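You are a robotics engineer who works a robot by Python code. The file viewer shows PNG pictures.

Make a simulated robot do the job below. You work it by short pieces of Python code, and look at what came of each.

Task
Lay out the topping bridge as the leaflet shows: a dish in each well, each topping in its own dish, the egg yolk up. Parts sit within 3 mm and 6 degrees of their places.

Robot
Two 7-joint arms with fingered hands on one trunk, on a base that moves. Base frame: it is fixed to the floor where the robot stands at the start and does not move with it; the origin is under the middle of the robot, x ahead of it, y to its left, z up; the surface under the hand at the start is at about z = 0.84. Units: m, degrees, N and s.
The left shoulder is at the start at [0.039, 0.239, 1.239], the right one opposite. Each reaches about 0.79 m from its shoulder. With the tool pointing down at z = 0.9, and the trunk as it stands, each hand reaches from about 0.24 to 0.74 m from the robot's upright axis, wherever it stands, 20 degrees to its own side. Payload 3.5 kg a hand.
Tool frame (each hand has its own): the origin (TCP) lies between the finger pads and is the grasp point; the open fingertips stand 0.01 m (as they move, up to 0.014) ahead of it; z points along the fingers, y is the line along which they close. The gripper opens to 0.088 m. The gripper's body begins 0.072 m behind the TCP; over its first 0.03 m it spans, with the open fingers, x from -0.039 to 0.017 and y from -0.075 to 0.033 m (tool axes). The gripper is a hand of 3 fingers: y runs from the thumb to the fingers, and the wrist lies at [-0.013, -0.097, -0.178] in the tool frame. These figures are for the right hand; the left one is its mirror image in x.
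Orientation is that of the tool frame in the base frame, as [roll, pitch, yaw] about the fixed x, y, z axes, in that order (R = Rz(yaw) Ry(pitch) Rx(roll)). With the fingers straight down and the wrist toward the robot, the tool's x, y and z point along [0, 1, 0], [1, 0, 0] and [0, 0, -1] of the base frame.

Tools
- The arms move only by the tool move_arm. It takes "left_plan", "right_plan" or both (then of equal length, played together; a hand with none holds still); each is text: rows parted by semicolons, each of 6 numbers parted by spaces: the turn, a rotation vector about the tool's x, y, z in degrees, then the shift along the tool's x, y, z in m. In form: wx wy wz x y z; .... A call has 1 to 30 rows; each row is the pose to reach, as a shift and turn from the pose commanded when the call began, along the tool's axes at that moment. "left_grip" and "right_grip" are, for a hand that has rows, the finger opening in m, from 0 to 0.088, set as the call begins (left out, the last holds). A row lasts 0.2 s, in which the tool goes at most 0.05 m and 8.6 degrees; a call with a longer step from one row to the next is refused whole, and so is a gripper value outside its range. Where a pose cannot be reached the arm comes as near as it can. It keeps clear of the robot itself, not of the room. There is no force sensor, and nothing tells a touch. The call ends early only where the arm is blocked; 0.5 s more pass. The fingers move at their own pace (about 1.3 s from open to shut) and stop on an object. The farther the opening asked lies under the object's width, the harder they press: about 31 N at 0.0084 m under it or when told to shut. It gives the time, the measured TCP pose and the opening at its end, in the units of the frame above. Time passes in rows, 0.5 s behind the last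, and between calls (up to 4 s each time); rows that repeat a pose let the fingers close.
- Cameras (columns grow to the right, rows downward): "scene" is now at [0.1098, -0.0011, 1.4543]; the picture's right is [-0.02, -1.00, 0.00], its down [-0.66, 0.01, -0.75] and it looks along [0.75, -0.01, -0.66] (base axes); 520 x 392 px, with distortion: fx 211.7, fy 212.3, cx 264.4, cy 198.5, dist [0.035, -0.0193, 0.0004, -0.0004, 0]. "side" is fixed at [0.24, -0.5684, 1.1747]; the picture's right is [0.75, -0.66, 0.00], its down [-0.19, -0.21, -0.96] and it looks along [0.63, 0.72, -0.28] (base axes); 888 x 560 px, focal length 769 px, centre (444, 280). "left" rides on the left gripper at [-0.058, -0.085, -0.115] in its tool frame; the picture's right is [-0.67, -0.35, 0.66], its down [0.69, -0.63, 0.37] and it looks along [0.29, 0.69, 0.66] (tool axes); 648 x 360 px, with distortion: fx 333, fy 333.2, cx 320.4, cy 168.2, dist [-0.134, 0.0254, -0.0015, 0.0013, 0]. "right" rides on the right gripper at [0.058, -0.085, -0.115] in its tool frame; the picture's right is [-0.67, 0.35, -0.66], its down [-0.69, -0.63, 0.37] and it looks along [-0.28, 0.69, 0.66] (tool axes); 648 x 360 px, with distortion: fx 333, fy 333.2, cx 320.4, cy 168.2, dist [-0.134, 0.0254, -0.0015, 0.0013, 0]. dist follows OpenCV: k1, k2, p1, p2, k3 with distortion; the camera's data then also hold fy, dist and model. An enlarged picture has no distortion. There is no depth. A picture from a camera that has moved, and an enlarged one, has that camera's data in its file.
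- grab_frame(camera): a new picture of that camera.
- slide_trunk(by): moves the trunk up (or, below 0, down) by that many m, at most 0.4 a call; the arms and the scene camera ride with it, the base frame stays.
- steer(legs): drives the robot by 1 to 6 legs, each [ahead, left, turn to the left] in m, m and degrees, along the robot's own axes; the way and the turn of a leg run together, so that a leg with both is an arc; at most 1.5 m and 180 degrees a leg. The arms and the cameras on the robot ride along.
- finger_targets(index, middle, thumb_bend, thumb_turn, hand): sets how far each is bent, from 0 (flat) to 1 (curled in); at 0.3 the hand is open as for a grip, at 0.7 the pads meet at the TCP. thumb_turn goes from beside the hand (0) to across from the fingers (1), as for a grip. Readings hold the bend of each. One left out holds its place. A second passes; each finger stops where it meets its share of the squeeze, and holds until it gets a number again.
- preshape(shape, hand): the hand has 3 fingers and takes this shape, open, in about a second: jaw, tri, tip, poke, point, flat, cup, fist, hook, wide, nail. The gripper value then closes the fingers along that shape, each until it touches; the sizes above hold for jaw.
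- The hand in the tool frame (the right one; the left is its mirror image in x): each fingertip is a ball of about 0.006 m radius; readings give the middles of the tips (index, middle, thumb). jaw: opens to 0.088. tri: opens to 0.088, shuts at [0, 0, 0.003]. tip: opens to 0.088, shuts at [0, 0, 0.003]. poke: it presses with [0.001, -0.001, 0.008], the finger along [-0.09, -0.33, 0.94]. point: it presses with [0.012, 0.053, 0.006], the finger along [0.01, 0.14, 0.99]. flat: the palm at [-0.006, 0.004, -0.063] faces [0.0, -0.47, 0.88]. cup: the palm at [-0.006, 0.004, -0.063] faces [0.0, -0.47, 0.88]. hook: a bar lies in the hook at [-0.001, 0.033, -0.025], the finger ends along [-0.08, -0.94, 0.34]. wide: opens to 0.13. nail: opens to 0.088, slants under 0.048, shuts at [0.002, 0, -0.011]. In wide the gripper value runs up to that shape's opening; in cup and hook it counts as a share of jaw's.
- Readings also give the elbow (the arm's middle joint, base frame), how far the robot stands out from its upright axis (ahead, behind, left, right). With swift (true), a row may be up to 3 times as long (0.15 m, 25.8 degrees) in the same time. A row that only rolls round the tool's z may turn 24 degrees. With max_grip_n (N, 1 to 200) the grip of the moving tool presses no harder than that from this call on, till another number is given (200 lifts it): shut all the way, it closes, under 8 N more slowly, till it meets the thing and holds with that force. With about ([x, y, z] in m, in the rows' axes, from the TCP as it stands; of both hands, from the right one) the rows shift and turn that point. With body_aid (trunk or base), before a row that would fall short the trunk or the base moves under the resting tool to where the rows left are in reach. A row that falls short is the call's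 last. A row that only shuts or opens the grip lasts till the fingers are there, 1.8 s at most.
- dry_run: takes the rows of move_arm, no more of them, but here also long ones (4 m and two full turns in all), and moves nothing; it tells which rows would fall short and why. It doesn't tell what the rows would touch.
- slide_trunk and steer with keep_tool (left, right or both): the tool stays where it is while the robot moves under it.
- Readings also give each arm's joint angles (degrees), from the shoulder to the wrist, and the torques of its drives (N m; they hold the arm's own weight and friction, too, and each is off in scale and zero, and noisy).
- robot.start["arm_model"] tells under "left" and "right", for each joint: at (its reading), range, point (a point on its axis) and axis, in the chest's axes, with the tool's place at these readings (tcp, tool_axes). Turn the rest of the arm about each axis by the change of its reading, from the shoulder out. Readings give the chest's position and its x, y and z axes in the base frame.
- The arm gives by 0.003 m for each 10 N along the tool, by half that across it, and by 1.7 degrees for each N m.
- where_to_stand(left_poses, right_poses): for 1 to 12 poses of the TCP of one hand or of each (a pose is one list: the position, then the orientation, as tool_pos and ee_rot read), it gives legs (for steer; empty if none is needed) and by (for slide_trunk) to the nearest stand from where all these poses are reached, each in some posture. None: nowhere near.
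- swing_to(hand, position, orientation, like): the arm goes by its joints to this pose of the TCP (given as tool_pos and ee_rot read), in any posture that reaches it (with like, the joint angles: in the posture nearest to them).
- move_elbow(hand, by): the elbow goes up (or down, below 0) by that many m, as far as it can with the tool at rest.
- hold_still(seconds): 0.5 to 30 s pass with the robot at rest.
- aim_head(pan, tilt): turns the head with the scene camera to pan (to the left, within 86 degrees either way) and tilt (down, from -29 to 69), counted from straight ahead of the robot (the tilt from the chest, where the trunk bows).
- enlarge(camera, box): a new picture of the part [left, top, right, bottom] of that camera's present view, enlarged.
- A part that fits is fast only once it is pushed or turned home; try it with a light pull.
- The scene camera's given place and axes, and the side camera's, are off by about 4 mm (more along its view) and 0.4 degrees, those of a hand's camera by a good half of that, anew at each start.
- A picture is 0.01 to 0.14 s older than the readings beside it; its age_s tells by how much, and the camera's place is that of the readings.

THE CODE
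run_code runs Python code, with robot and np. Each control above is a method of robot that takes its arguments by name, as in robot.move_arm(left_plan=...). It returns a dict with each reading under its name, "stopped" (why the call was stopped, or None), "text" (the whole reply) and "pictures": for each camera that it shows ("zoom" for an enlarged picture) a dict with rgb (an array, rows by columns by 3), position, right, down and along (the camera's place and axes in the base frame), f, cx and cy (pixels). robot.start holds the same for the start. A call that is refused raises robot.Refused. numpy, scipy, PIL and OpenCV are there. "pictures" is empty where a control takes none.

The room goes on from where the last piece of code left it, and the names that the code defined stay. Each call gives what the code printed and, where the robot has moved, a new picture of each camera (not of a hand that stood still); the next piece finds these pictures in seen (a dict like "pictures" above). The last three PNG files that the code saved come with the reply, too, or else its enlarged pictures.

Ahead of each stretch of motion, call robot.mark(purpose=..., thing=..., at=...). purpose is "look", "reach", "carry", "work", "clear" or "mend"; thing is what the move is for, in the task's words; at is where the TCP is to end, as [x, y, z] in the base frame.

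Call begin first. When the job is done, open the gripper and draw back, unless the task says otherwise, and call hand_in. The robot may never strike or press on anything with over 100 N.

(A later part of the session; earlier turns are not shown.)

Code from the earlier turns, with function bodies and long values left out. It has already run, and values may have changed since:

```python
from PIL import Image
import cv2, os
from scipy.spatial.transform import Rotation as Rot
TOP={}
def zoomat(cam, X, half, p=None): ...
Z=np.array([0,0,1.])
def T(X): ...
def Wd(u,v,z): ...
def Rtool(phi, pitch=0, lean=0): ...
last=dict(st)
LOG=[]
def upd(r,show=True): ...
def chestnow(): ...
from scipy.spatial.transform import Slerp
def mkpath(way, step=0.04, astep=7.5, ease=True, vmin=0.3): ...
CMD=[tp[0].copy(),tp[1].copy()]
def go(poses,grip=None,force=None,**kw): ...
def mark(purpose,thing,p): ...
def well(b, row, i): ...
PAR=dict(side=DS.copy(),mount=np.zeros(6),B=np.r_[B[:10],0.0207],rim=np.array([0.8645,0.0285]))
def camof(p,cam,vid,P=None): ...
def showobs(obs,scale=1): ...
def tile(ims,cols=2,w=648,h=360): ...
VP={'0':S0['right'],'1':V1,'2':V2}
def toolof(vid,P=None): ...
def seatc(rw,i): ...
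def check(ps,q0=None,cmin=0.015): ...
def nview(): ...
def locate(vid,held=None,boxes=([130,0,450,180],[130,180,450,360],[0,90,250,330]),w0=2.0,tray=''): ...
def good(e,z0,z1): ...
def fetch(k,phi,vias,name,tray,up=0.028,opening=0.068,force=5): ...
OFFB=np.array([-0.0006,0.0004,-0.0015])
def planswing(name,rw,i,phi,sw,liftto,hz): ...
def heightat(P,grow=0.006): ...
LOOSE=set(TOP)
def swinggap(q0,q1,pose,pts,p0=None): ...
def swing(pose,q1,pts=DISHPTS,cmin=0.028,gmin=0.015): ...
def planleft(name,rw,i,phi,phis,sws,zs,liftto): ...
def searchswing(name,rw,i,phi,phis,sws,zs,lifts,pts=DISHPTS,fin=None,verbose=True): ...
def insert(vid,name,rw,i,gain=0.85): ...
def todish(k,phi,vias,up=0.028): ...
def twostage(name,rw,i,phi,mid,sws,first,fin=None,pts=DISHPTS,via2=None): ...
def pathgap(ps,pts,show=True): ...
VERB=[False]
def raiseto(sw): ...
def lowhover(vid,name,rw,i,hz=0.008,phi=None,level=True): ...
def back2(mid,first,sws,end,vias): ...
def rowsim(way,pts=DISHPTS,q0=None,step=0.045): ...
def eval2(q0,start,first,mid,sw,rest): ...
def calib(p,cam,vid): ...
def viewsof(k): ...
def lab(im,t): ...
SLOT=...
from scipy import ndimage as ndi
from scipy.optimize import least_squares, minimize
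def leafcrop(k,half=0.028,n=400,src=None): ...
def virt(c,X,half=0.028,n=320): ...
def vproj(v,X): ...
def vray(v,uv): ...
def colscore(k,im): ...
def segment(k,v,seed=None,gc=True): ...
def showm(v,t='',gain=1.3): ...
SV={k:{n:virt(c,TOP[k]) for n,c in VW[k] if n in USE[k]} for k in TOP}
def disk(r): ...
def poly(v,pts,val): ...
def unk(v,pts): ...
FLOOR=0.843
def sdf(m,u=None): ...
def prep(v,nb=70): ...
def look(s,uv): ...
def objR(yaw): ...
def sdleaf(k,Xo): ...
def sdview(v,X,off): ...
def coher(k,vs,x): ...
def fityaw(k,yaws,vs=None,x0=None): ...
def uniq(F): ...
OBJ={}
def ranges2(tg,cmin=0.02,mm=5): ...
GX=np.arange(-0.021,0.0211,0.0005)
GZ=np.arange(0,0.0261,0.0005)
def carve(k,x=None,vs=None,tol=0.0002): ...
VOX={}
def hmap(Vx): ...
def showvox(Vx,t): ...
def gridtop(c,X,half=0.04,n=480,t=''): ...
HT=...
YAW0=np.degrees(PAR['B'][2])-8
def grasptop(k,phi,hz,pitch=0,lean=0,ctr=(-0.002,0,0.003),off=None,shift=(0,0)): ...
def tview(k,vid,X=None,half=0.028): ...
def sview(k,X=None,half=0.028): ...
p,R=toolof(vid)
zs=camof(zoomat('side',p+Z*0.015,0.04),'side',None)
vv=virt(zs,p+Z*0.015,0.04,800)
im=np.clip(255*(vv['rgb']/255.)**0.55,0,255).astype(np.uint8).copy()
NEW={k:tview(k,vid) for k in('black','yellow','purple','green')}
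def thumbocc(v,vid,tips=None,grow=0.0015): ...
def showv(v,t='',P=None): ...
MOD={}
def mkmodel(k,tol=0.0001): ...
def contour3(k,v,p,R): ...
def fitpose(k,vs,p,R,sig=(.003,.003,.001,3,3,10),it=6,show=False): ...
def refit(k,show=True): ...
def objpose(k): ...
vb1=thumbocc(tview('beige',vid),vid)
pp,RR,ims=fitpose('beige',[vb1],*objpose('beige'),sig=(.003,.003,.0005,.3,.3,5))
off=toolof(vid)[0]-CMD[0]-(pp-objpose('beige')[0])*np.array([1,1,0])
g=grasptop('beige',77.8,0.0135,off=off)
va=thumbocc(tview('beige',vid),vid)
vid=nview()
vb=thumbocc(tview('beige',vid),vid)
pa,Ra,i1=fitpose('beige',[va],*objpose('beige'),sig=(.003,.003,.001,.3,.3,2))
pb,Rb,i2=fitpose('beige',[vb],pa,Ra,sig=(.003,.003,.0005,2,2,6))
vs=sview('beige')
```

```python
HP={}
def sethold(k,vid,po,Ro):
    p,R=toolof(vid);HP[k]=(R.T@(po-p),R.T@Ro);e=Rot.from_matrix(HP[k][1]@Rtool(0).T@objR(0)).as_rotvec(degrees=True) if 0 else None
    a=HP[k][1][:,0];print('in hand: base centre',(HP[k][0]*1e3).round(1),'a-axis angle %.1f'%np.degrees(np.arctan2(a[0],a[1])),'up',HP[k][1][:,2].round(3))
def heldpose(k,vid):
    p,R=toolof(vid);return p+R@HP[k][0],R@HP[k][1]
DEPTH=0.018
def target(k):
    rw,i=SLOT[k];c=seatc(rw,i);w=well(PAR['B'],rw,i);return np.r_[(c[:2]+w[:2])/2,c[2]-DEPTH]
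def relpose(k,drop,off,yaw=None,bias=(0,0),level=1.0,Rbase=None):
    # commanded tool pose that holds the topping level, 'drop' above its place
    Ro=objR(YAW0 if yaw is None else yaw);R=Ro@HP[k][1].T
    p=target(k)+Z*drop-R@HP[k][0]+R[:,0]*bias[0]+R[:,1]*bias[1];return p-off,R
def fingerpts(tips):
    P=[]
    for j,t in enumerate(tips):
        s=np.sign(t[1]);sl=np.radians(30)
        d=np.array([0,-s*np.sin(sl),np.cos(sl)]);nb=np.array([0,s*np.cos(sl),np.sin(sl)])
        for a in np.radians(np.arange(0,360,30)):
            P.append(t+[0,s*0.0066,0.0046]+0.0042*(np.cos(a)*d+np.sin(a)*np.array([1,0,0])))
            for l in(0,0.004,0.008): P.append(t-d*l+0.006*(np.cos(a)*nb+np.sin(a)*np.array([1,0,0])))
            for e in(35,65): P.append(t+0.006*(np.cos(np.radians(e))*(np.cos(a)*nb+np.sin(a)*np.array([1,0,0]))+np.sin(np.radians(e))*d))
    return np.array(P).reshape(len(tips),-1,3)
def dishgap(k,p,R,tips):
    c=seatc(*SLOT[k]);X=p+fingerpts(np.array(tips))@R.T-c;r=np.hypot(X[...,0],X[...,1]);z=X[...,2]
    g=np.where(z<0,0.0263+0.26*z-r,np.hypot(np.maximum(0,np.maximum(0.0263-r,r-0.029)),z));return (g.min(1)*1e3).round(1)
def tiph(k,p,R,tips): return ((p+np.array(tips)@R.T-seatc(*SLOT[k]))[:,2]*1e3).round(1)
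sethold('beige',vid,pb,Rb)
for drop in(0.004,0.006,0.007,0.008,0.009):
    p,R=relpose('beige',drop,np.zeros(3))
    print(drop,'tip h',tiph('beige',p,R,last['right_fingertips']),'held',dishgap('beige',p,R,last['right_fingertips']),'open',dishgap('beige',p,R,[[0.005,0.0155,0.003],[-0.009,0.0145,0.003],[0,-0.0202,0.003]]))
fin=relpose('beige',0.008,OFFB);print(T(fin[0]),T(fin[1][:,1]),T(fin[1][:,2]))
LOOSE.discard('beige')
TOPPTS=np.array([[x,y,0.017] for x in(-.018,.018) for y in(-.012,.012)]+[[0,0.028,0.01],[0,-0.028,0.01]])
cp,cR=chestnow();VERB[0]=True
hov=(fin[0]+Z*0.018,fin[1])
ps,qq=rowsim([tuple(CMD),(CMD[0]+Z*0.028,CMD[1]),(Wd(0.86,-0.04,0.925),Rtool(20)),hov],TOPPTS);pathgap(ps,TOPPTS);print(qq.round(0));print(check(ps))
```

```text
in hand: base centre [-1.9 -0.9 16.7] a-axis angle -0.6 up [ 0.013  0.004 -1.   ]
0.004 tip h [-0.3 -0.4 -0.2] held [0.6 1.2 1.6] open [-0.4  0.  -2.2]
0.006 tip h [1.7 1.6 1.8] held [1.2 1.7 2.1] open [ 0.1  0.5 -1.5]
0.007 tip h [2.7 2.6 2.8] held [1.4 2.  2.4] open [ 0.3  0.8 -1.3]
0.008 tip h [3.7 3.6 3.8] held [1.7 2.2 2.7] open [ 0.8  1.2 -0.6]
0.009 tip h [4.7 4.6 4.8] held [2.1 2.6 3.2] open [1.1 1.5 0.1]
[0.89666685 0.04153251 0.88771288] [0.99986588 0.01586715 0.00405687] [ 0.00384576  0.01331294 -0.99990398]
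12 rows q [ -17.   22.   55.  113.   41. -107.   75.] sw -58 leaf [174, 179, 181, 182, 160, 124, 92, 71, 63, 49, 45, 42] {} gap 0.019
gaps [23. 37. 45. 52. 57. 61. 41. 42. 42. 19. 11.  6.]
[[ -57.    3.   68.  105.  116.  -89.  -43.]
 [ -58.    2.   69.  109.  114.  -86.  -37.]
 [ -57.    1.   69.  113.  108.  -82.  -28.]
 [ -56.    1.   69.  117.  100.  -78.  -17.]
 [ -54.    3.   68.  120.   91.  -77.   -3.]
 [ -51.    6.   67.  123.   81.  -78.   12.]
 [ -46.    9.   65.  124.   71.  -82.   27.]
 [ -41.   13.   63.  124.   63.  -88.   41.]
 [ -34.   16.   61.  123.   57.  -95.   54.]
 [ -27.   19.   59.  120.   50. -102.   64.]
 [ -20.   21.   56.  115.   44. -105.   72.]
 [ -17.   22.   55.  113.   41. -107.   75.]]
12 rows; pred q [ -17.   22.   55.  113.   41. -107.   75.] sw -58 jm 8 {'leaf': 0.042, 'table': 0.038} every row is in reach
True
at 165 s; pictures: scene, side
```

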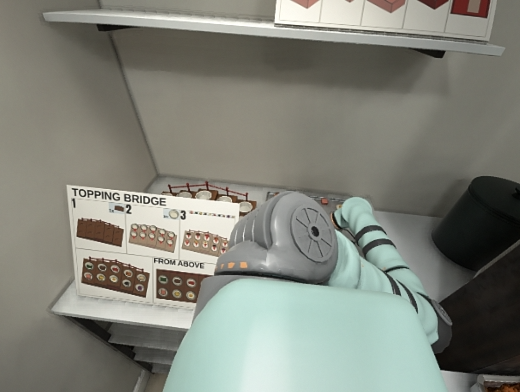

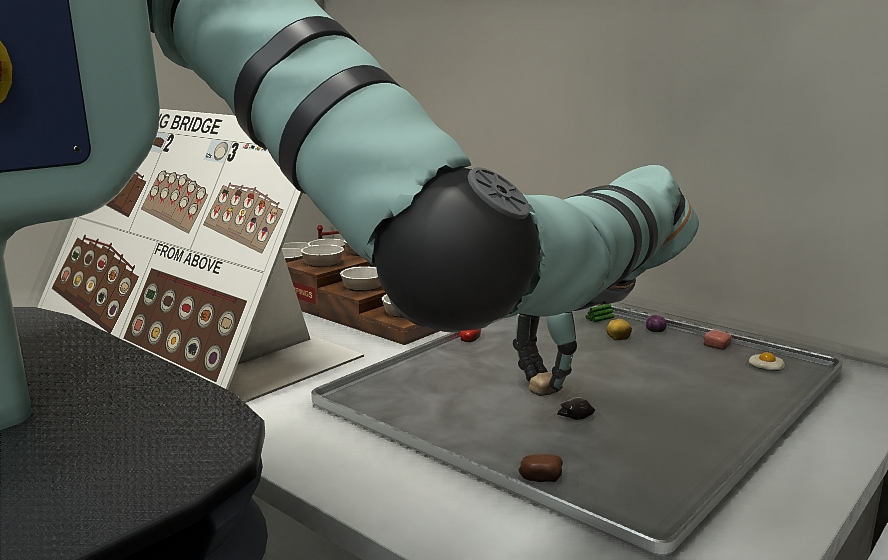

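```python
def report(k,po,Ro):
    e=T(po-target(k))*1e3;a=T(Ro[:,0]);y=np.degrees(np.arctan2(a[1],a[0]))-YAW0
    print('>>',k,'off target (uvz mm)',e.round(1),'yaw %.1f'%y,'up',T(Ro[:,2]).round(3));return e,y
def hmeasure(k,sig=(.0015,.0015,.0015,3,3,4),side=False,thumb=True):
    vid=nview();ob=locate(vid,w0=3.0);po,Ro=heldpose(k,vid)
    v=thumbocc(tview(k,vid,po+Z*0.008),vid);po,Ro,ims=fitpose(k,[v],po,Ro,sig=sig);sethold(k,vid,po,Ro);report(k,po,Ro)
    zs=virt(camof(zoomat('side',po+Z*0.008,0.046),'side',None),po+Z*0.008,0.04,480);o=np.clip(255*(zs['rgb']/255.)**0.7,0,255).astype(np.uint8).copy()
    for q in vproj(zs,po+MOD[k][contour3(k,zs,po,Ro)]@Ro.T): cv2.circle(o,tuple(np.round(q).astype(int)),1,(255,0,0),-1)
    tile(ims+[o],2,560,560).save('z1.png');tile(showobs(ob)).save('z2.png');LV[0]=v;return vid
LV=[None]
mark('carry','beige topping',fin[0]);go(ps)
vid=hmeasure('beige')
```

```text
t 168.0 stop None | TCP(uvz) [0.8965 0.0417 0.9047] phi 0.6 zax [ 0.005  0.011 -1.   ] w 0.0155 | q [-17.5, 21.5, 55.3, 113.3, 40.8, -106.9, 75.0] elb [ 0.608 -0.159  0.978] chest z 1.2374
EXTRA {"right joints allow a turn about the tool's z of": [130.0, -300.0]}
   err mm [-0.1  0.2 -1. ] deg [-0.07 -0.16  0.31] swivel -58 leaf 0.042 tips [[0.0054, 0.0134, 0.0021], [-0.0104, 0.0127, 0.0044], [-0.0003, -0.0158, 0.0023]]
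view 56 [ 0.7 -0.1  0.4 -0.4 -0.3 -0.1] n 325 med 0.22 inl 0.96 | true-cmd uvz [-0.7  1.8 -3.3] [-0.09 -0.09  0.12] {'sB3': [-0.4, -0.0], 'sB4': [0.1, -0.1], 'sF3': [0.9, -1.3], 'sF4': [-0.4, -0.7]}
  fit beige d(uvz) mm [ 1.3  6.4 -0.5] rot [-1.8 -0.2  1.3] | n 146 med 1.08 mean -1.98 sd [0.9 0.3 0.9] [1.8 2.2 1.8]
in hand: base centre [ 4.2  0.5 17.3] a-axis angle 0.7 up [ 0.045  0.001 -0.999]
>> beige off target (uvz mm) [ 1.2  7.7 23.7] yaw 1.2 up [-0.005  0.033  0.999]
at 168 s; pictures: scene, right, side, z1.png, z2.png
```

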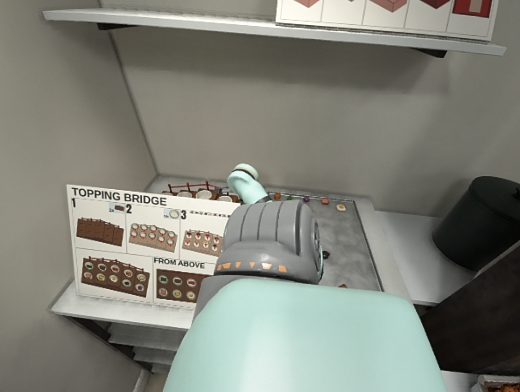

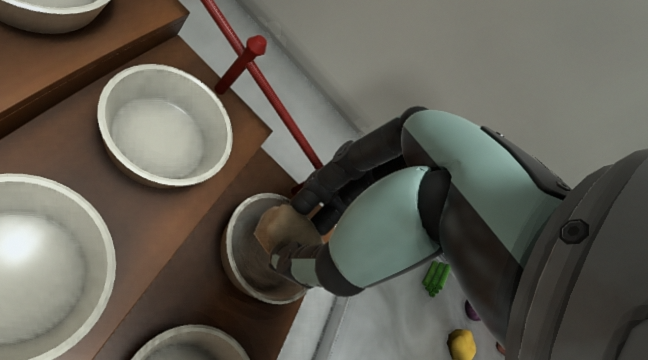

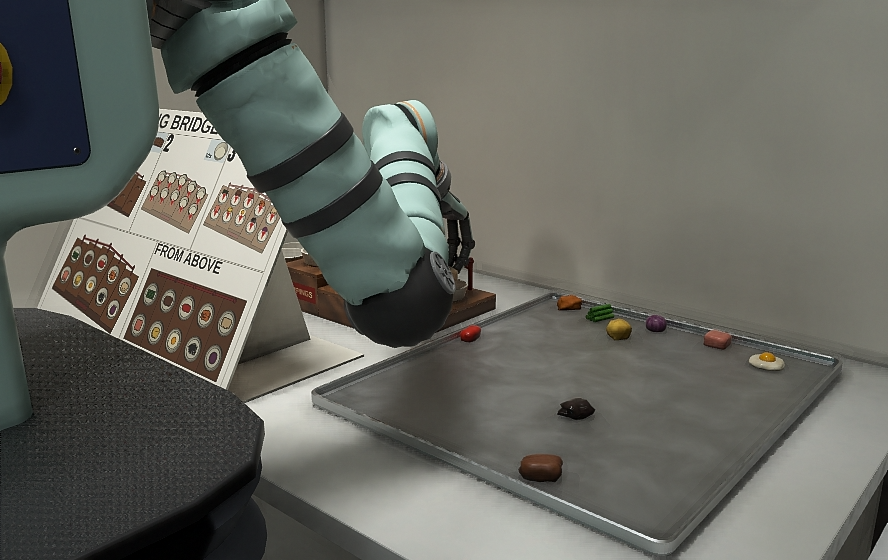

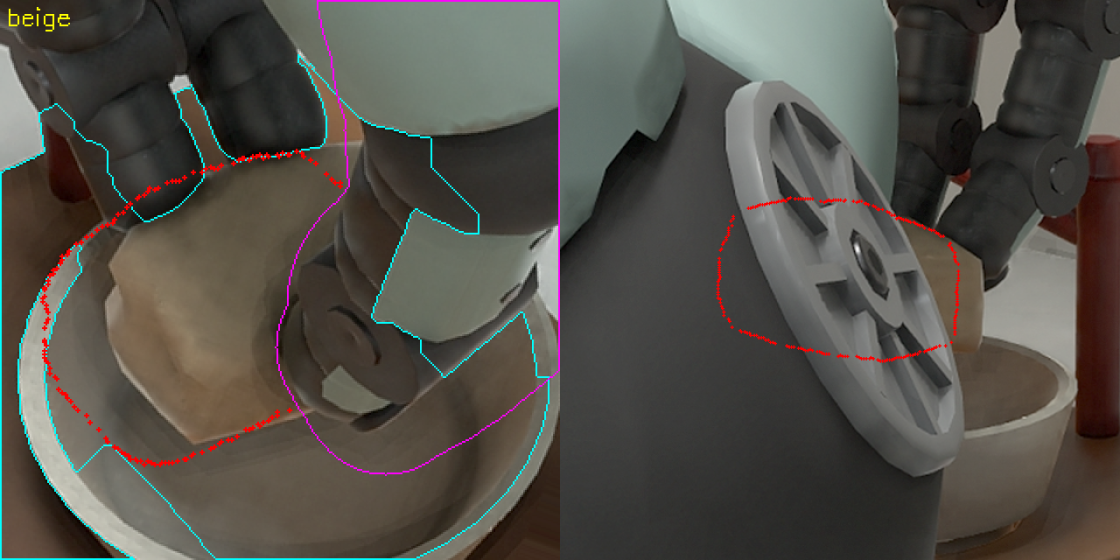

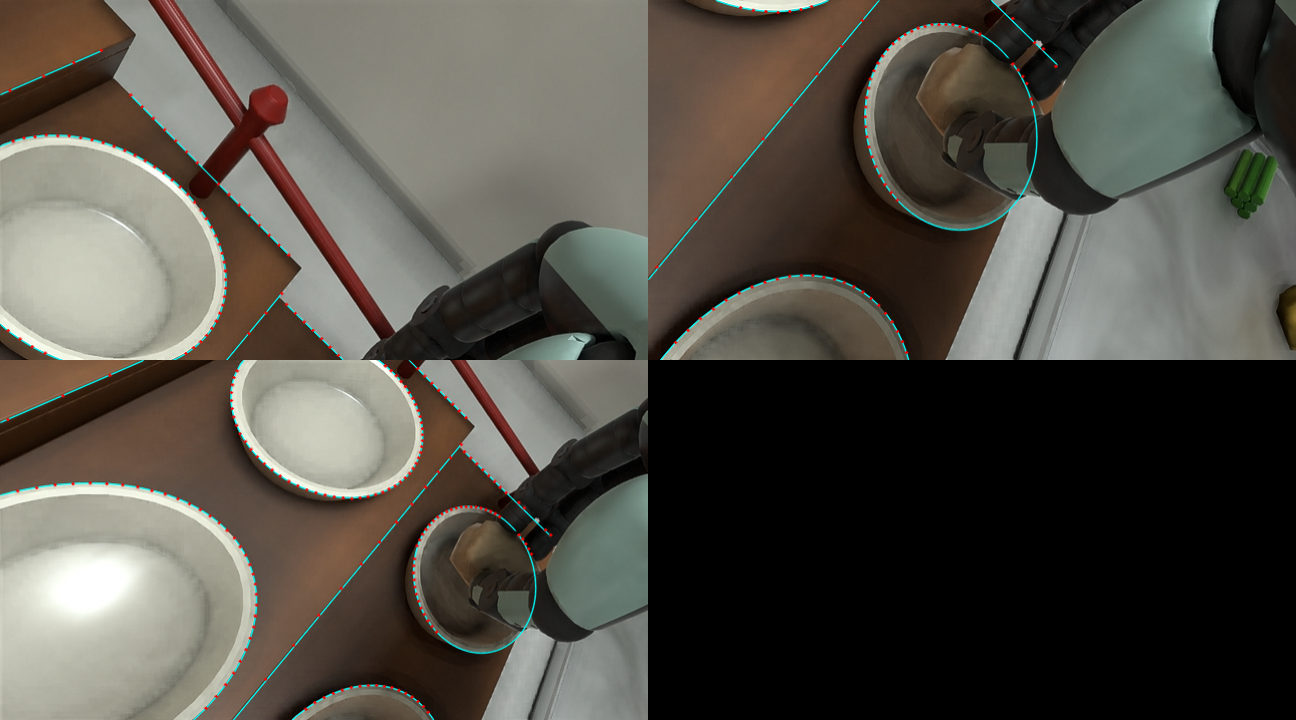

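```python
def contourN(k,v,p,R):
    X=p+MOD[k]@R.T;uv=vproj(v,X);n=v['rgb'].shape[0];m=np.zeros((n,n),np.uint8);q=np.round(uv).astype(int).clip(0,n-1);m[q[:,1],q[:,0]]=1
    m=ndi.binary_fill_holes(cv2.morphologyEx(m,cv2.MORPH_CLOSE,disk(5)));cs=max(cv2.findContours(m.astype(np.uint8),cv2.RETR_EXTERNAL,cv2.CHAIN_APPROX_NONE)[0],key=cv2.contourArea)[:,0]
    from scipy.spatial import cKDTree
    d,j=cKDTree(uv).query(cs[::2]);j=np.unique(j[d<0.8]);s=ndi.gaussian_filter(sdf(m),3.0);gy,gx=np.gradient(s)
    N=np.c_[look(gx,uv[j]),look(gy,uv[j])];N/=np.linalg.norm(N,axis=1)[:,None]+1e-9
    return j,uv[j],N
def fitedge(k,vs,p,R,sig=(.003,.003,.001,3,3,10),ws=(9,7,5,4,3),quiet=False):
    p0,R0=p.copy(),R.copy();sig=np.r_[sig[:3],np.radians(sig[3:])];x=np.zeros(6);c0=np.array([0,0,HT[k]/2])
    def pose(x):
        Rn=Rot.from_rotvec(x[3:]).as_matrix()@R0;return p0+R0@c0+x[:3]-Rn@c0,Rn
    for v in vs:
        f=np.log(cv2.GaussianBlur(v['rgb'].astype(np.float32),(0,0),0.9)+12);l=f.mean(2,keepdims=True);v['ft']=np.concatenate([l,(f-l)*3.0],2)
        v['ud']=ndi.binary_dilation(v.get('u',np.zeros(v['ok'].shape,bool))|~v['ok'],iterations=3)
    for w in ws:
        O=[]
        for v in vs:
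            j,uv,N=contourN(k,v,*pose(x));q=np.round(uv).astype(int).clip(0,v['ok'].shape[0]-1);ok=~v['ud'][q[:,1],q[:,0]];j,uv,N=j[ok],uv[ok],N[ok]
            t=np.arange(-w-1,w+1.01,0.5);Tn=np.c_[-N[:,1],N[:,0]]
            pr=sum(np.stack([look(v['ft'][...,c],uv[:,None,:]+t[None,:,None]*N[:,None,:]+s*Tn[:,None,:]) for c in range(4)],-1) for s in(-2,0,2))/3
            gm=np.linalg.norm(pr[:,4:]-pr[:,:-4],axis=2);tt=t[2:-2];sc=np.minimum(gm,0.25)**0.7*(1+0.2*gm)*np.exp(-0.5*(tt/w)**2);b=sc.argmax(1)
            # climb to the local peak of the raw gradient
            for _ in range(3):
                ii=np.arange(len(b));lft=gm[ii,(b-1).clip(0)];rgt=gm[ii,(b+1).clip(0,len(tt)-1)];cur=gm[ii,b];b=np.where((rgt>cur)&(rgt>=lft),b+1,np.where(lft>cur,b-1,b)).clip(0,len(tt)-1)
            gd=gm[np.arange(len(b)),b]>0.04;O.append((j[gd],(uv+tt[b][:,None]*N)[gd],N[gd],np.linalg.norm(v['X']-v['position'])/v['f']))
        def raw(x):
            pp,RR=pose(x);return np.concatenate([((vproj(v,pp+MOD[k][j]@RR.T)-e)*N).sum(1)*s for v,(j,e,N,s) in zip(vs,O)])
        def res(z):
            r=raw((z-10)*sig)/0.0003;s=max(1,w/3);return np.r_[np.sign(r)*s*np.sqrt(np.log1p((r/s)**2))*0.35,z-10]
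        f=least_squares(res,x/sig+10,diff_step=0.001,max_nfev=12);x=(f.x-10)*sig
    pp,RR=pose(x);sd=np.sqrt(np.diag(np.linalg.inv(f.jac.T@f.jac)))*sig;r=raw(x)
    if not quiet: print('  edge fit',k,'d(uvz) mm',(T(x[:3])*1e3).round(1),'rot',np.degrees(T(x[3:])).round(1),'| n',len(r),'med %.2f mean %.2f'%(np.median(abs(r))*1e3,r.mean()*1e3),'sd',(sd[:3]*1e3).round(1),np.degrees(sd[3:]).round(1))
    ims=[]
    for v,(j,e,N,s) in zip(vs,O):
        o=cv2.resize(np.clip(255*(v['rgb']/255.)**0.65,0,255).astype(np.uint8),None,fx=2,fy=2,interpolation=cv2.INTER_CUBIC)
        for q in contourN(k,v,pp,RR)[1][::2]: cv2.circle(o,tuple(np.round(q*2+.5).astype(int)),1,(255,0,0),-1)
        for q in e[::2]: cv2.circle(o,tuple(np.round(q*2+.5).astype(int)),1,(0,255,255),-1)
        ims.append(o)
    EQ[0]=np.median(abs(r));return pp,RR,ims
EQ=[0]
def tview(k,vid,X=None,half=0.028,seg=True):
    X=TOP[k] if X is None else X
    v=virt(camof(zoomat('right',X,half*1.15,VP[vid]),'right',vid),X,half);v['X']=np.array(X).copy();v['vid']=vid
    if seg: segment(k,v)
    return v
pa,Ra,i1=fitedge('beige',[va],*objpose('beige'),sig=(.003,.003,.001,.3,.3,2))
pb,Rb,i2=fitedge('beige',[vb],pa,Ra,sig=(.003,.003,.0005,2,2,6));sethold('beige','55',pb,Rb)
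po,Ro=heldpose('beige',vid);v=thumbocc(tview('beige',vid,po+Z*0.008,seg=False),vid)
po,Ro,i3=fitedge('beige',[v],po,Ro,sig=(.0015,.0015,.0015,3,3,4));sethold('beige',vid,po,Ro);report('beige',po,Ro)
tile(i1+i2+i3,3,640,640).save('z1.png')
```

```text
edge fit beige d(uvz) mm [0.7 0.3 0.2] rot [-0.  -0.  -0.1] | n 122 med 0.17 mean -0.04 sd [0.4 0.6 0.8] [0.3 0.3 1.3]
  edge fit beige d(uvz) mm [-0.  -0.8  0.1] rot [-0.  -0.5 -0.6] | n 122 med 0.15 mean -0.05 sd [0.2 0.4 0.5] [1.8 1.7 2. ]
in hand: base centre [-1.8 -0.9 16.5] a-axis angle -0.9 up [ 0.013 -0.001 -1.   ]
  edge fit beige d(uvz) mm [-0.5  0.  -0.4] rot [-0.  -0.2 -2. ] | n 115 med 0.13 mean 0.00 sd [0.8 0.2 1. ] [1.9 2.5 2. ]
in hand: base centre [-1.8 -1.4 16.9] a-axis angle -2.9 up [ 0.014 -0.003 -1.   ]
>> beige off target (uvz mm) [-0.6  1.7 24.1] yaw -2.4 up [-0.009  0.002  1.   ]
at 168 s; pictures: z1.png
```

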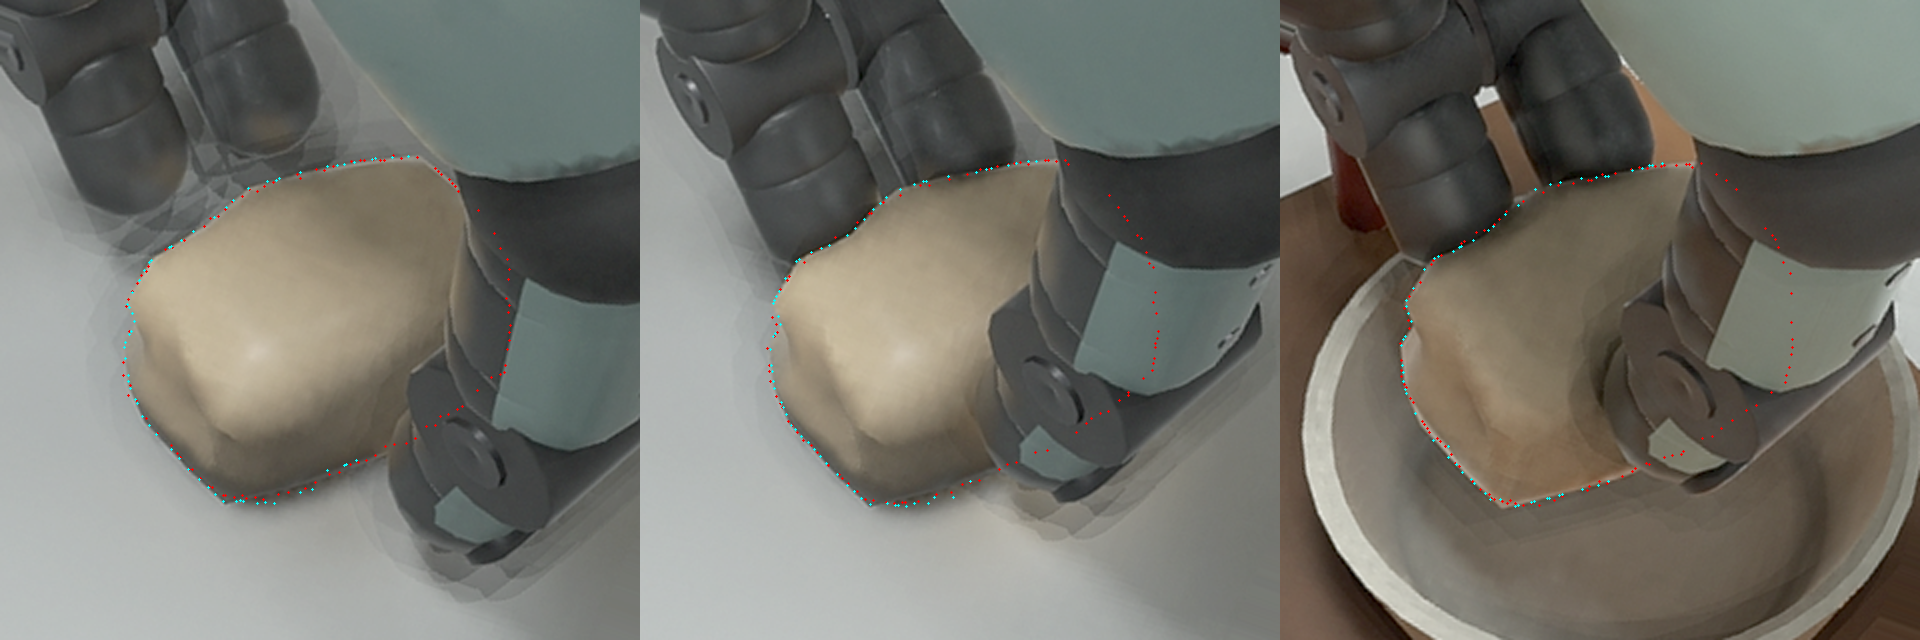

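```python
def hmeasure(k,sig=(.001,.001,.001,2,2,2.5)):
    vid=nview();ob=locate(vid,w0=3.0);po,Ro=heldpose(k,vid)
    v=thumbocc(tview(k,vid,po+Z*0.008,seg=False),vid);po,Ro,ims=fitedge(k,[v],po,Ro,sig=sig);sethold(k,vid,po,Ro);report(k,po,Ro)
    p,R=toolof(vid);print('tip h',tiph(k,p,R,last['right_fingertips']),'gap',dishgap(k,p,R,last['right_fingertips']))
    zs=virt(camof(zoomat('side',po+Z*0.008,0.046),'side',None),po+Z*0.008,0.04,480);o=np.clip(255*(zs['rgb']/255.)**0.7,0,255).astype(np.uint8).copy()
    for q in contourN(k,zs,po,Ro)[1][::2]: cv2.circle(o,tuple(np.round(q).astype(int)),1,(255,0,0),-1)
    so=showobs(ob);tile(ims+[o,so[-1] if len(so)<2 else so[1]],3,560,560).save('z1.png');LV[0]=v;return vid
def curoff(vid): return toolof(vid)[0]-CMD[0]
def curturn(vid): return toolof(vid)[1]@CMD[1].T
def downto(k,vid,drop,bias=(0,0),yaw=None,R=None):
    p,Rn=relpose(k,drop,curoff(vid),bias=bias,yaw=yaw);Rn=curturn(vid).T@Rn
    mark('carry',k+' topping',p);d=p-CMD[0];sl=Slerp([0,1],Rot.from_matrix([CMD[1],Rn]));n=3 if abs(d[2])>0.012 else 2
    fz={3:(0.35,0.8,1),2:(0.55,1)}[n];fx={3:(0.85,1,1),2:(1,1)}[n]
    ps=[(CMD[0]+d*np.array([a,a,b]),sl(a).as_matrix()) for a,b in zip(fx,fz)];assert check(ps);go(ps)
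Rm_=Rot.from_rotvec([0,0,np.radians(-0.8)]).as_matrix();HP['beige']=(HP['beige'][0],Rm_@HP['beige'][1]);a=HP['beige'][1][:,0];print(np.degrees(np.arctan2(a[0],a[1])))
downto('beige',vid,0.0075)
vid=hmeasure('beige')
```

```text
-2.1150265563029045
3 rows; pred q [ -19.   21.   54.  111.   40. -102.   72.] sw -56 jm 32 {'leaf': 0.047, 'table': 0.044} every row is in reach
t 169.6 stop None | TCP(uvz) [0.8975 0.0399 0.8892] phi 2.8 zax [-0.006  0.015 -1.   ] w 0.0155 | q [-19.0, 21.1, 54.5, 111.4, 40.5, -101.9, 72.0] elb [ 0.604 -0.17   0.983] chest z 1.2374
EXTRA {"right joints allow a turn about the tool's z of": [130.0, -290.0]}
   err mm [0.1 0.  0.1] deg [ 0.01  0.02 -0.27] swivel -56 leaf 0.051 tips [[0.0054, 0.0134, 0.0021], [-0.0104, 0.0127, 0.0044], [-0.0003, -0.0158, 0.0023]]
view 57 [-0.4 -0.8  0.2  1.2 -1.2 -0.7] n 293 med 0.21 inl 0.99 | true-cmd uvz [-0.6  0.4 -1.4] [ 0.    0.07 -0.24] {'sB3': [-0.4, -0.1], 'sB4': [0.2, -0.2], 'sF3': [0.9, -1.4], 'sF4': [-0.4, -0.9]}
  edge fit beige d(uvz) mm [ 0.1  0.2 -0. ] rot [-0.3  0.4 -0.1] | n 122 med 0.14 mean -0.00 sd [0.6 0.2 0.7] [1.6 1.8 1.6]
in hand: base centre [-1.7 -1.4 16.9] a-axis angle -2.3 up [ 0.019  0.004 -1.   ]
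>> beige off target (uvz mm) [ 0.  -1.1  9.4] yaw 0.2 up [0.009 0.003 1.   ]
tip h [6.2 3.7 6.1] gap [3.2 1.1 5. ]
at 170 s; pictures: scene, right, side, z1.png
```

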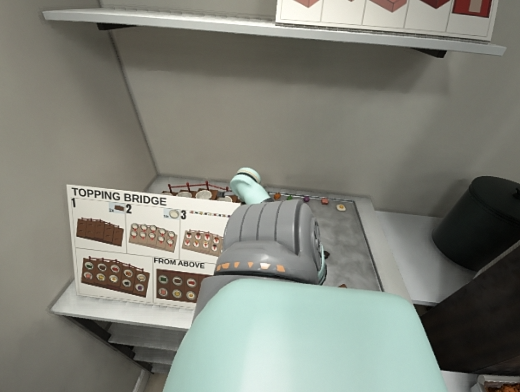

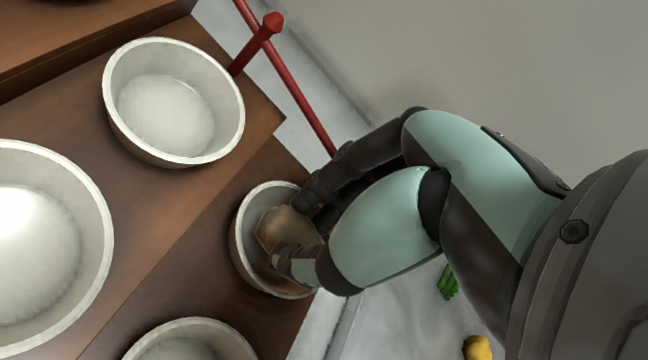

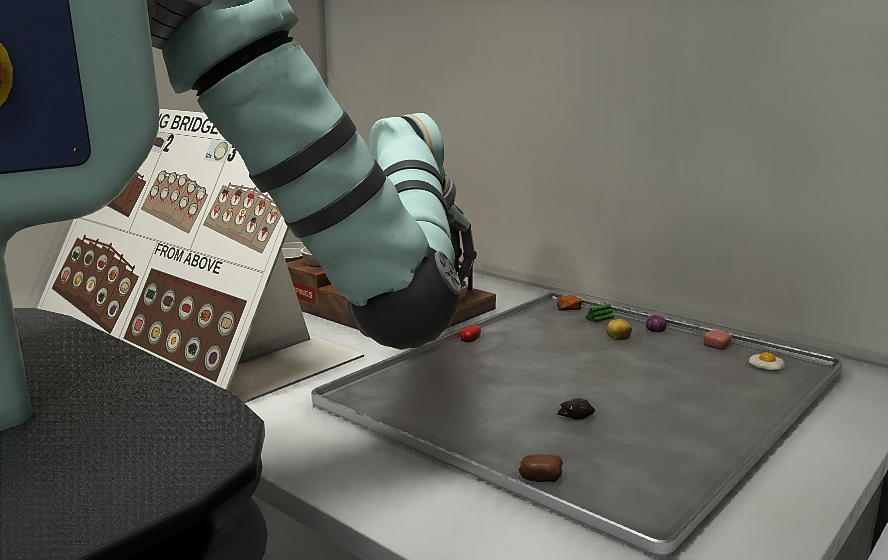

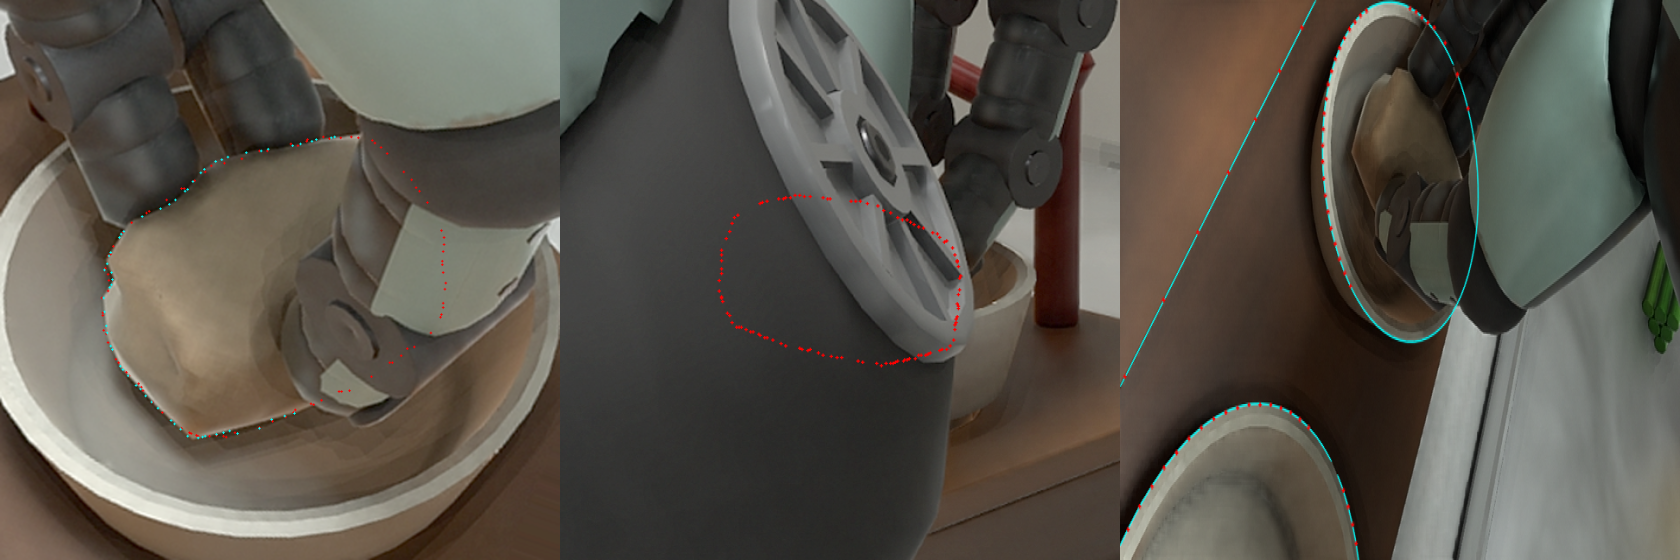

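```python
seenb=set()
for l in LOG:
    if 'right_bend' in l:
        t=tuple(l['right_bend'])
        if t not in seenb: seenb.add(t);print(t,l['right_width'],[x[1] for x in l['right_fingertips']])
```

```text
(0.3, 0.3, 0.3, 0.97) 0.0879 [0.0489, 0.0497, -0.05]
(0.35, 0.35, 0.33, 0.98) 0.0799 [0.0421, 0.0458, -0.0458]
(0.35, 0.48, 0.45, 0.99) 0.0599 [0.0423, 0.0308, -0.0319]
(0.38, 0.48, 0.47, 0.99) 0.0532 [0.0368, 0.0299, -0.0315]
(0.39, 0.43, 0.42, 0.99) 0.0664 [0.0354, 0.0355, -0.0367]
(0.39, 0.39, 0.38, 0.98) 0.0702 [0.0399, 0.0393, -0.0407]
(0.49, 0.48, 0.45, 0.99) 0.0514 [0.0288, 0.0304, -0.0341]
(0.5, 0.49, 0.47, 1.0) 0.0482 [0.0276, 0.0291, -0.033]
(0.5, 0.49, 0.46, 1.0) 0.0489 [0.0279, 0.0291, -0.0331]
(0.39, 0.39, 0.38, 0.99) 0.0699 [0.0401, 0.04, -0.0407]
(0.48, 0.48, 0.44, 0.99) 0.0525 [0.0306, 0.0301, -0.0351]
(0.49, 0.49, 0.48, 0.99) 0.0483 [0.0295, 0.0296, -0.033]
(0.49, 0.5, 0.47, 0.99) 0.0487 [0.0295, 0.0289, -0.0332]
(0.39, 0.39, 0.39, 0.98) 0.0694 [0.0407, 0.0394, -0.0406]
(0.39, 0.39, 0.39, 0.99) 0.0694 [0.0407, 0.0394, -0.0406]
(0.48, 0.48, 0.45, 0.99) 0.0526 [0.0292, 0.0301, -0.035]
(0.5, 0.49, 0.49, 1.0) 0.0469 [0.0281, 0.0286, -0.0321]
(0.49, 0.49, 0.49, 1.0) 0.0469 [0.0281, 0.0286, -0.0321]
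(0.39, 0.39, 0.4, 0.99) 0.0662 [0.0398, 0.04, -0.0406]
(0.47, 0.48, 0.46, 0.99) 0.051 [0.0306, 0.03, -0.0337]
(0.48, 0.48, 0.48, 1.0) 0.0483 [0.0306, 0.0294, -0.0312]
(0.49, 0.48, 0.49, 1.0) 0.0468 [0.0294, 0.029, -0.0312]
(0.5, 0.49, 0.5, 1.0) 0.0455 [0.0288, 0.0301, -0.0301]
(0.48, 0.48, 0.46, 0.99) 0.0499 [0.03, 0.03, -0.0338]
(0.49, 0.48, 0.47, 0.99) 0.0496 [0.03, 0.03, -0.0338]
(0.49, 0.49, 0.47, 1.0) 0.048 [0.0297, 0.0292, -0.0316]
(0.4, 0.39, 0.39, 0.99) 0.0687 [0.0398, 0.0395, -0.0402]
(0.46, 0.47, 0.46, 0.99) 0.0525 [0.032, 0.0305, -0.0336]
(0.47, 0.48, 0.46, 1.0) 0.0506 [0.0308, 0.031, -0.031]
(0.47, 0.48, 0.49, 1.0) 0.0492 [0.0308, 0.0301, -0.0304]
(0.4, 0.4, 0.41, 0.99) 0.0656 [0.0374, 0.0393, -0.039]
(0.46, 0.47, 0.47, 1.0) 0.0514 [0.0315, 0.0315, -0.0323]
(0.47, 0.47, 0.48, 1.0) 0.0498 [0.0309, 0.0312, -0.0311]
(0.47, 0.48, 0.47, 0.99) 0.0499 [0.0309, 0.0312, -0.0313]
(0.4, 0.41, 0.42, 0.99) 0.0644 [0.0379, 0.0387, -0.0392]
(0.38, 0.39, 0.4, 0.99) 0.0685 [0.0399, 0.0399, -0.0412]
(0.46, 0.47, 0.48, 1.0) 0.0497 [0.032, 0.031, -0.0312]
(0.47, 0.48, 0.48, 1.0) 0.0489 [0.0311, 0.0304, -0.0295]
(0.47, 0.47, 0.5, 1.0) 0.0468 [0.0304, 0.0303, -0.0287]
(0.47, 0.48, 0.5, 1.0) 0.0468 [0.0304, 0.0303, -0.0291]
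(0.41, 0.41, 0.42, 0.99) 0.0621 [0.0392, 0.0378, -0.0382]
(0.41, 0.41, 0.4, 0.99) 0.0647 [0.0392, 0.0378, -0.0393]
(0.49, 0.49, 0.46, 0.99) 0.05 [0.029, 0.0301, -0.0334]
(0.5, 0.49, 0.46, 0.99) 0.0491 [0.0273, 0.0292, -0.0334]
(0.4, 0.4, 0.4, 0.99) 0.0655 [0.0392, 0.0388, -0.0402]
(0.55, 0.55, 0.55, 1.0) 0.0332 [0.0229, 0.0221, -0.0223]
(0.63, 0.63, 0.63, 1.0) 0.0161 [0.0144, 0.0123, -0.0163]
(0.63, 0.63, 0.62, 1.0) 0.0155 [0.0134, 0.0127, -0.0158]
at 170 s; pictures: none, as the robot has not moved
```

```python
def bend(y): return float(0.55+(0.0228-abs(y))/0.11)
def release(k,yi,ym,yt):
    mark('clear',k+' topping',CMD[0]+Z*0.03)
    a=dict(index=bend(yi),thumb_bend=bend(yt),hand='right')
    if ym is not None: a['middle']=bend(ym)
    r=upd(robot.finger_targets(**a));print(last['right_bend'],last['right_fingertips'])
def inplace(k,vid=None,po=None,Ro=None,occ=True,sig=(.002,.002,.0005,1.5,1.5,5),ws=(12,9,7,5,4,3)):
    if vid is None: vid=nview();locate(vid,w0=3.0)
    if po is None: po,Ro=target(k),objR(YAW0)
    v=tview(k,vid,po+Z*0.008,seg=False,half=0.032)
    if occ: thumbocc(v,vid)
    rimocc(v,k)
    po,Ro,ims=fitedge(k,[v],po,Ro,sig=sig,ws=ws);report(k,po,Ro);PL[k]=(po,Ro);LV[0]=v;return vid,ims
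def rimocc(v,k):
    # all that lies outside the dish's inner rim on the near side hides the topping
    c=seatc(*SLOT[k]);a=np.radians(np.arange(0,360,5));ring=c+0.0258*np.c_[np.cos(a),np.sin(a),0*a];n=v['rgb'].shape[0];m=np.zeros((n,n),np.uint8)
    q=vproj(v,ring);cv2.fillPoly(m,[np.round(q).astype(np.int32)],1);near=np.arange(n)[:,None]>vproj(v,c)[1]
    v['u']=v.get('u',np.zeros((n,n),bool))|((m==0)&near)
PL={}
p,Rn=relpose('beige',0.0072,curoff(vid));mark('carry','beige topping',p);go([(p,CMD[1])])
release('beige',0.0158,0.0153,0.0191)
vid,ims=inplace('beige');tile(ims,1,800,800).save('z1.png')
```

```text
t 170.1 stop None | TCP(uvz) [0.8977 0.0406 0.8871] phi 2.8 zax [-0.006  0.014 -1.   ] w 0.0149 | q [-18.9, 21.1, 54.3, 111.1, 40.2, -101.6, 71.9] elb [ 0.602 -0.168  0.979] chest z 1.2374
EXTRA {"right joints allow a turn about the tool's z of": [130.0, -290.0]}
   err mm [ 0.5 -0.4  0.1] deg [ 0.01 -0.08 -0.27] swivel -56 leaf 0.051 tips [[0.0054, 0.0134, 0.0021], [-0.0087, 0.0132, 0.0039], [0.0002, -0.0155, 0.0027]]
t 171.4 stop None | TCP(uvz) [0.8976 0.0407 0.887 ] phi 2.8 zax [-0.006  0.015 -1.   ] w 0.0212 | q [-18.9, 21.1, 54.3, 111.1, 40.2, -101.6, 71.9] elb [ 0.602 -0.168  0.979] chest z 1.2374
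[0.61, 0.61, 0.59, 1.0] [[0.0047, 0.0158, 0.0031], [-0.0088, 0.0146, 0.0045], [0.0002, -0.0201, 0.0028]]
view 58 [-1.2 -0.  -0.2  0.6 -1.5 -0.2] n 285 med 0.23 inl 0.98 | true-cmd uvz [ 0.1  0.5 -0.7] [ 0.02  0.03 -0.28] {'sB3': [-0.4, -0.1], 'sB4': [0.2, -0.2], 'sF3': [0.9, -1.5], 'sF4': [-0.4, -1.0]}
  edge fit beige d(uvz) mm [-0.8 -3.6  0. ] rot [-0.3  0.1  3.1] | n 100 med 0.11 mean -0.00 sd [0.4 0.2 0.5] [1.3 1.4 1.8]
>> beige off target (uvz mm) [-0.8 -3.6  0. ] yaw 3.1 up [0.002 0.004 1.   ]
at 171 s; pictures: scene, right, side, z1.png
```

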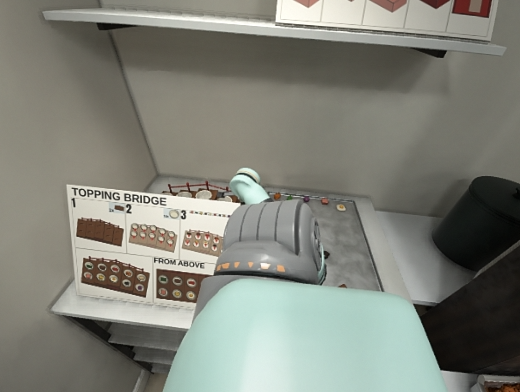

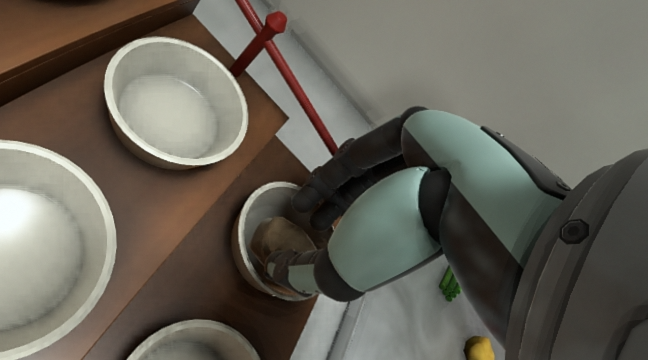

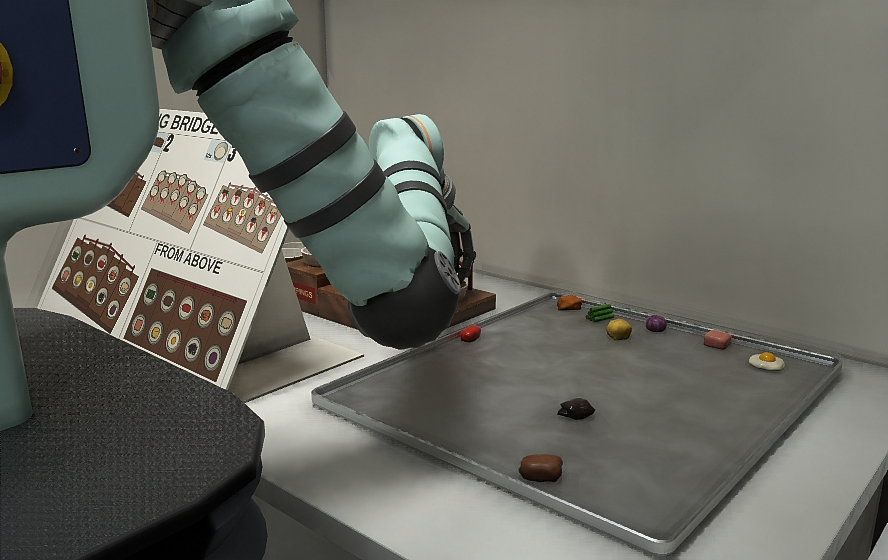

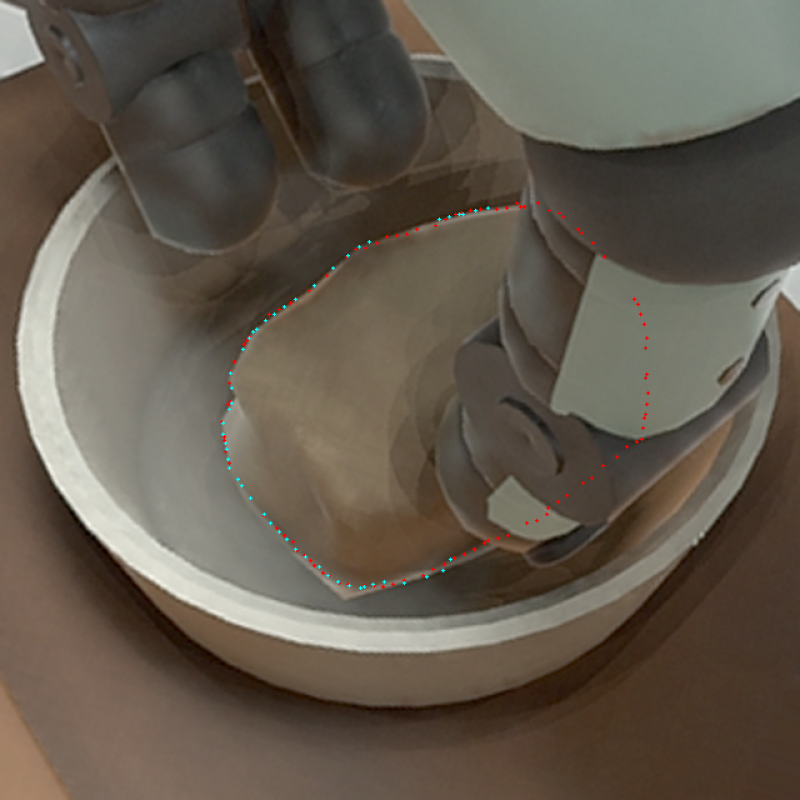

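```python
v=LV[0]
po,Ro,ims=fitedge('beige',[v],*PL['beige'],sig=(.003,.003,.002,6,6,6),ws=(5,4,3,3));report('beige',po,Ro)
p,R=toolof(vid);print('tip h',tiph('beige',p,R,last['right_fingertips']),dishgap('beige',p,R,last['right_fingertips']))
po,Ro=PL['beige']
for h in(0.0,0.001,0.002):
  for w in (0.0145,0.0157):
    tp=[[0.005,w,0.003],[-0.009,w,0.003],[0,-w,0.003]]
    Rg=Rtool(YAW0+3.1);c=np.r_[po[:2]+(target('beige')-po)[:2]*np.array([0,0]),seatc('B',4)[2]+h]+Rg[:,0]*0.0018;pg=c-Rg@np.array([-0.002,0,0.003])
    Rn=Rtool(YAW0);pn=target('beige')+Rn@Rg.T@(pg-po)
    print(h,w,dishgap('beige',pg,Rg,tp),dishgap('beige',pn,Rn,tp))
```

```text
edge fit beige d(uvz) mm [ 0.  -0.   0.1] rot [-0.1  0.7  0.7] | n 112 med 0.10 mean -0.00 sd [1.  0.3 1.4] [2.8 3.8 2.3]
>> beige off target (uvz mm) [-0.9 -3.6  0.1] yaw 3.8 up [0.014 0.007 1.   ]
tip h [3.7 2.1 4.2] [-0.3 -0.3  0.6]
0.0 0.0145 [2.7 1.3 1.7] [0.2 1.9 2.1]
0.0 0.0157 [1.6 0.2 0.5] [-0.8  0.8  0.9]
0.001 0.0145 [3.  1.5 1.9] [0.5 2.1 2.3]
0.001 0.0157 [1.9 0.5 0.7] [-0.6  1.   1.2]
0.002 0.0145 [3.3 1.8 2.2] [0.7 2.4 2.5]
0.002 0.0157 [2.2 0.8 1. ] [-0.3  1.3  1.4]
at 171 s; pictures: none, as the robot has not moved
```

```python
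Rg=Rtool(YAW0+3.3);c=np.r_[po[:2],seatc('B',4)[2]+0.0005]+Rg[:,0]*0.0016;pg=c-Rg@np.array([-0.002,0,0.003])-curoff(vid)
Rc=curturn(vid).T@Rg
print(T(pg-CMD[0])*1e3)
mark('mend','beige topping',pg)
go([(np.r_[pg[:2],CMD[0][2]-0.0005],Rc),(pg,Rc)],grip=0.019)
go([(pg,Rc)],grip=0.0,force=2)
vid,ims=inplace('beige',po=po,Ro=Ro,sig=(.0015,.0015,.0005,1.5,1.5,3),ws=(7,5,4,3));sethold('beige',vid,*PL['beige'])
p,R=toolof(vid);print('tip h',tiph('beige',p,R,last['right_fingertips']),dishgap('beige',p,R,last['right_fingertips']))
tile(ims,1,800,800).save('z1.png')
```

```text
[-2.92807395 -1.45261657 -3.34475792]
t 172.1 stop None | TCP(uvz) [0.893  0.0397 0.8842] phi 3.3 zax [-0.003 -0.004 -1.   ] w 0.0192 | q [-19.2, 20.7, 53.6, 111.3, 39.4, -101.5, 71.6] elb [ 0.6   -0.17   0.978] chest z 1.2374
EXTRA {"right joints allow a turn about the tool's z of": [130.0, -290.0]}
   err mm [-1.3  0.2  0.6] deg [ 0.22 -0.16  0.01] swivel -56 leaf 0.050 tips [[0.0047, 0.0158, 0.0031], [-0.0085, 0.015, 0.0036], [-0.0004, -0.0152, 0.0027]]
t 173.1 stop None | TCP(uvz) [0.893  0.0398 0.8845] phi 3.3 zax [-0.005 -0.004 -1.   ] w 0.0141 | q [-19.2, 20.7, 53.7, 111.3, 39.5, -101.5, 71.6] elb [ 0.6   -0.17   0.978] chest z 1.2374
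EXTRA {"right joints allow a turn about the tool's z of": [130.0, -290.0]}
   err mm [-1.3  0.3  0.9] deg [ 0.32 -0.16  0.01] swivel -56 leaf 0.050 tips [[0.0041, 0.0145, 0.0032], [-0.0085, 0.015, 0.0036], [0.0001, -0.0137, 0.0028]]
view 59 [-1.  -0.2 -0.   1.  -1.2 -0.7] n 286 med 0.22 inl 1.0 | true-cmd uvz [-0.3  0.4 -0.6] [ 0.27 -0.01  0.06] {'sB3': [-0.5, -0.1], 'sB4': [1.0, -0.5], 'sF3': [0.8, -1.4], 'sF4': [-0.5, -1.0]}
  edge fit beige d(uvz) mm [ 0.6 -0.4  0. ] rot [ 0.2  0.  -0.5] | n 104 med 0.18 mean 0.06 sd [0.4 0.2 0.5] [1.3 1.4 1.8]
>> beige off target (uvz mm) [-0.6 -3.8  0. ] yaw 2.6 up [0.003 0.001 1.   ]
in hand: base centre [-3.9  1.1 21.6] a-axis angle -0.3 up [-0.    -0.002 -1.   ]
tip h [ 0.4 -0.   0.9] [4.2 2.1 1.6]
at 173 s; pictures: scene, right, side, z1.png
```

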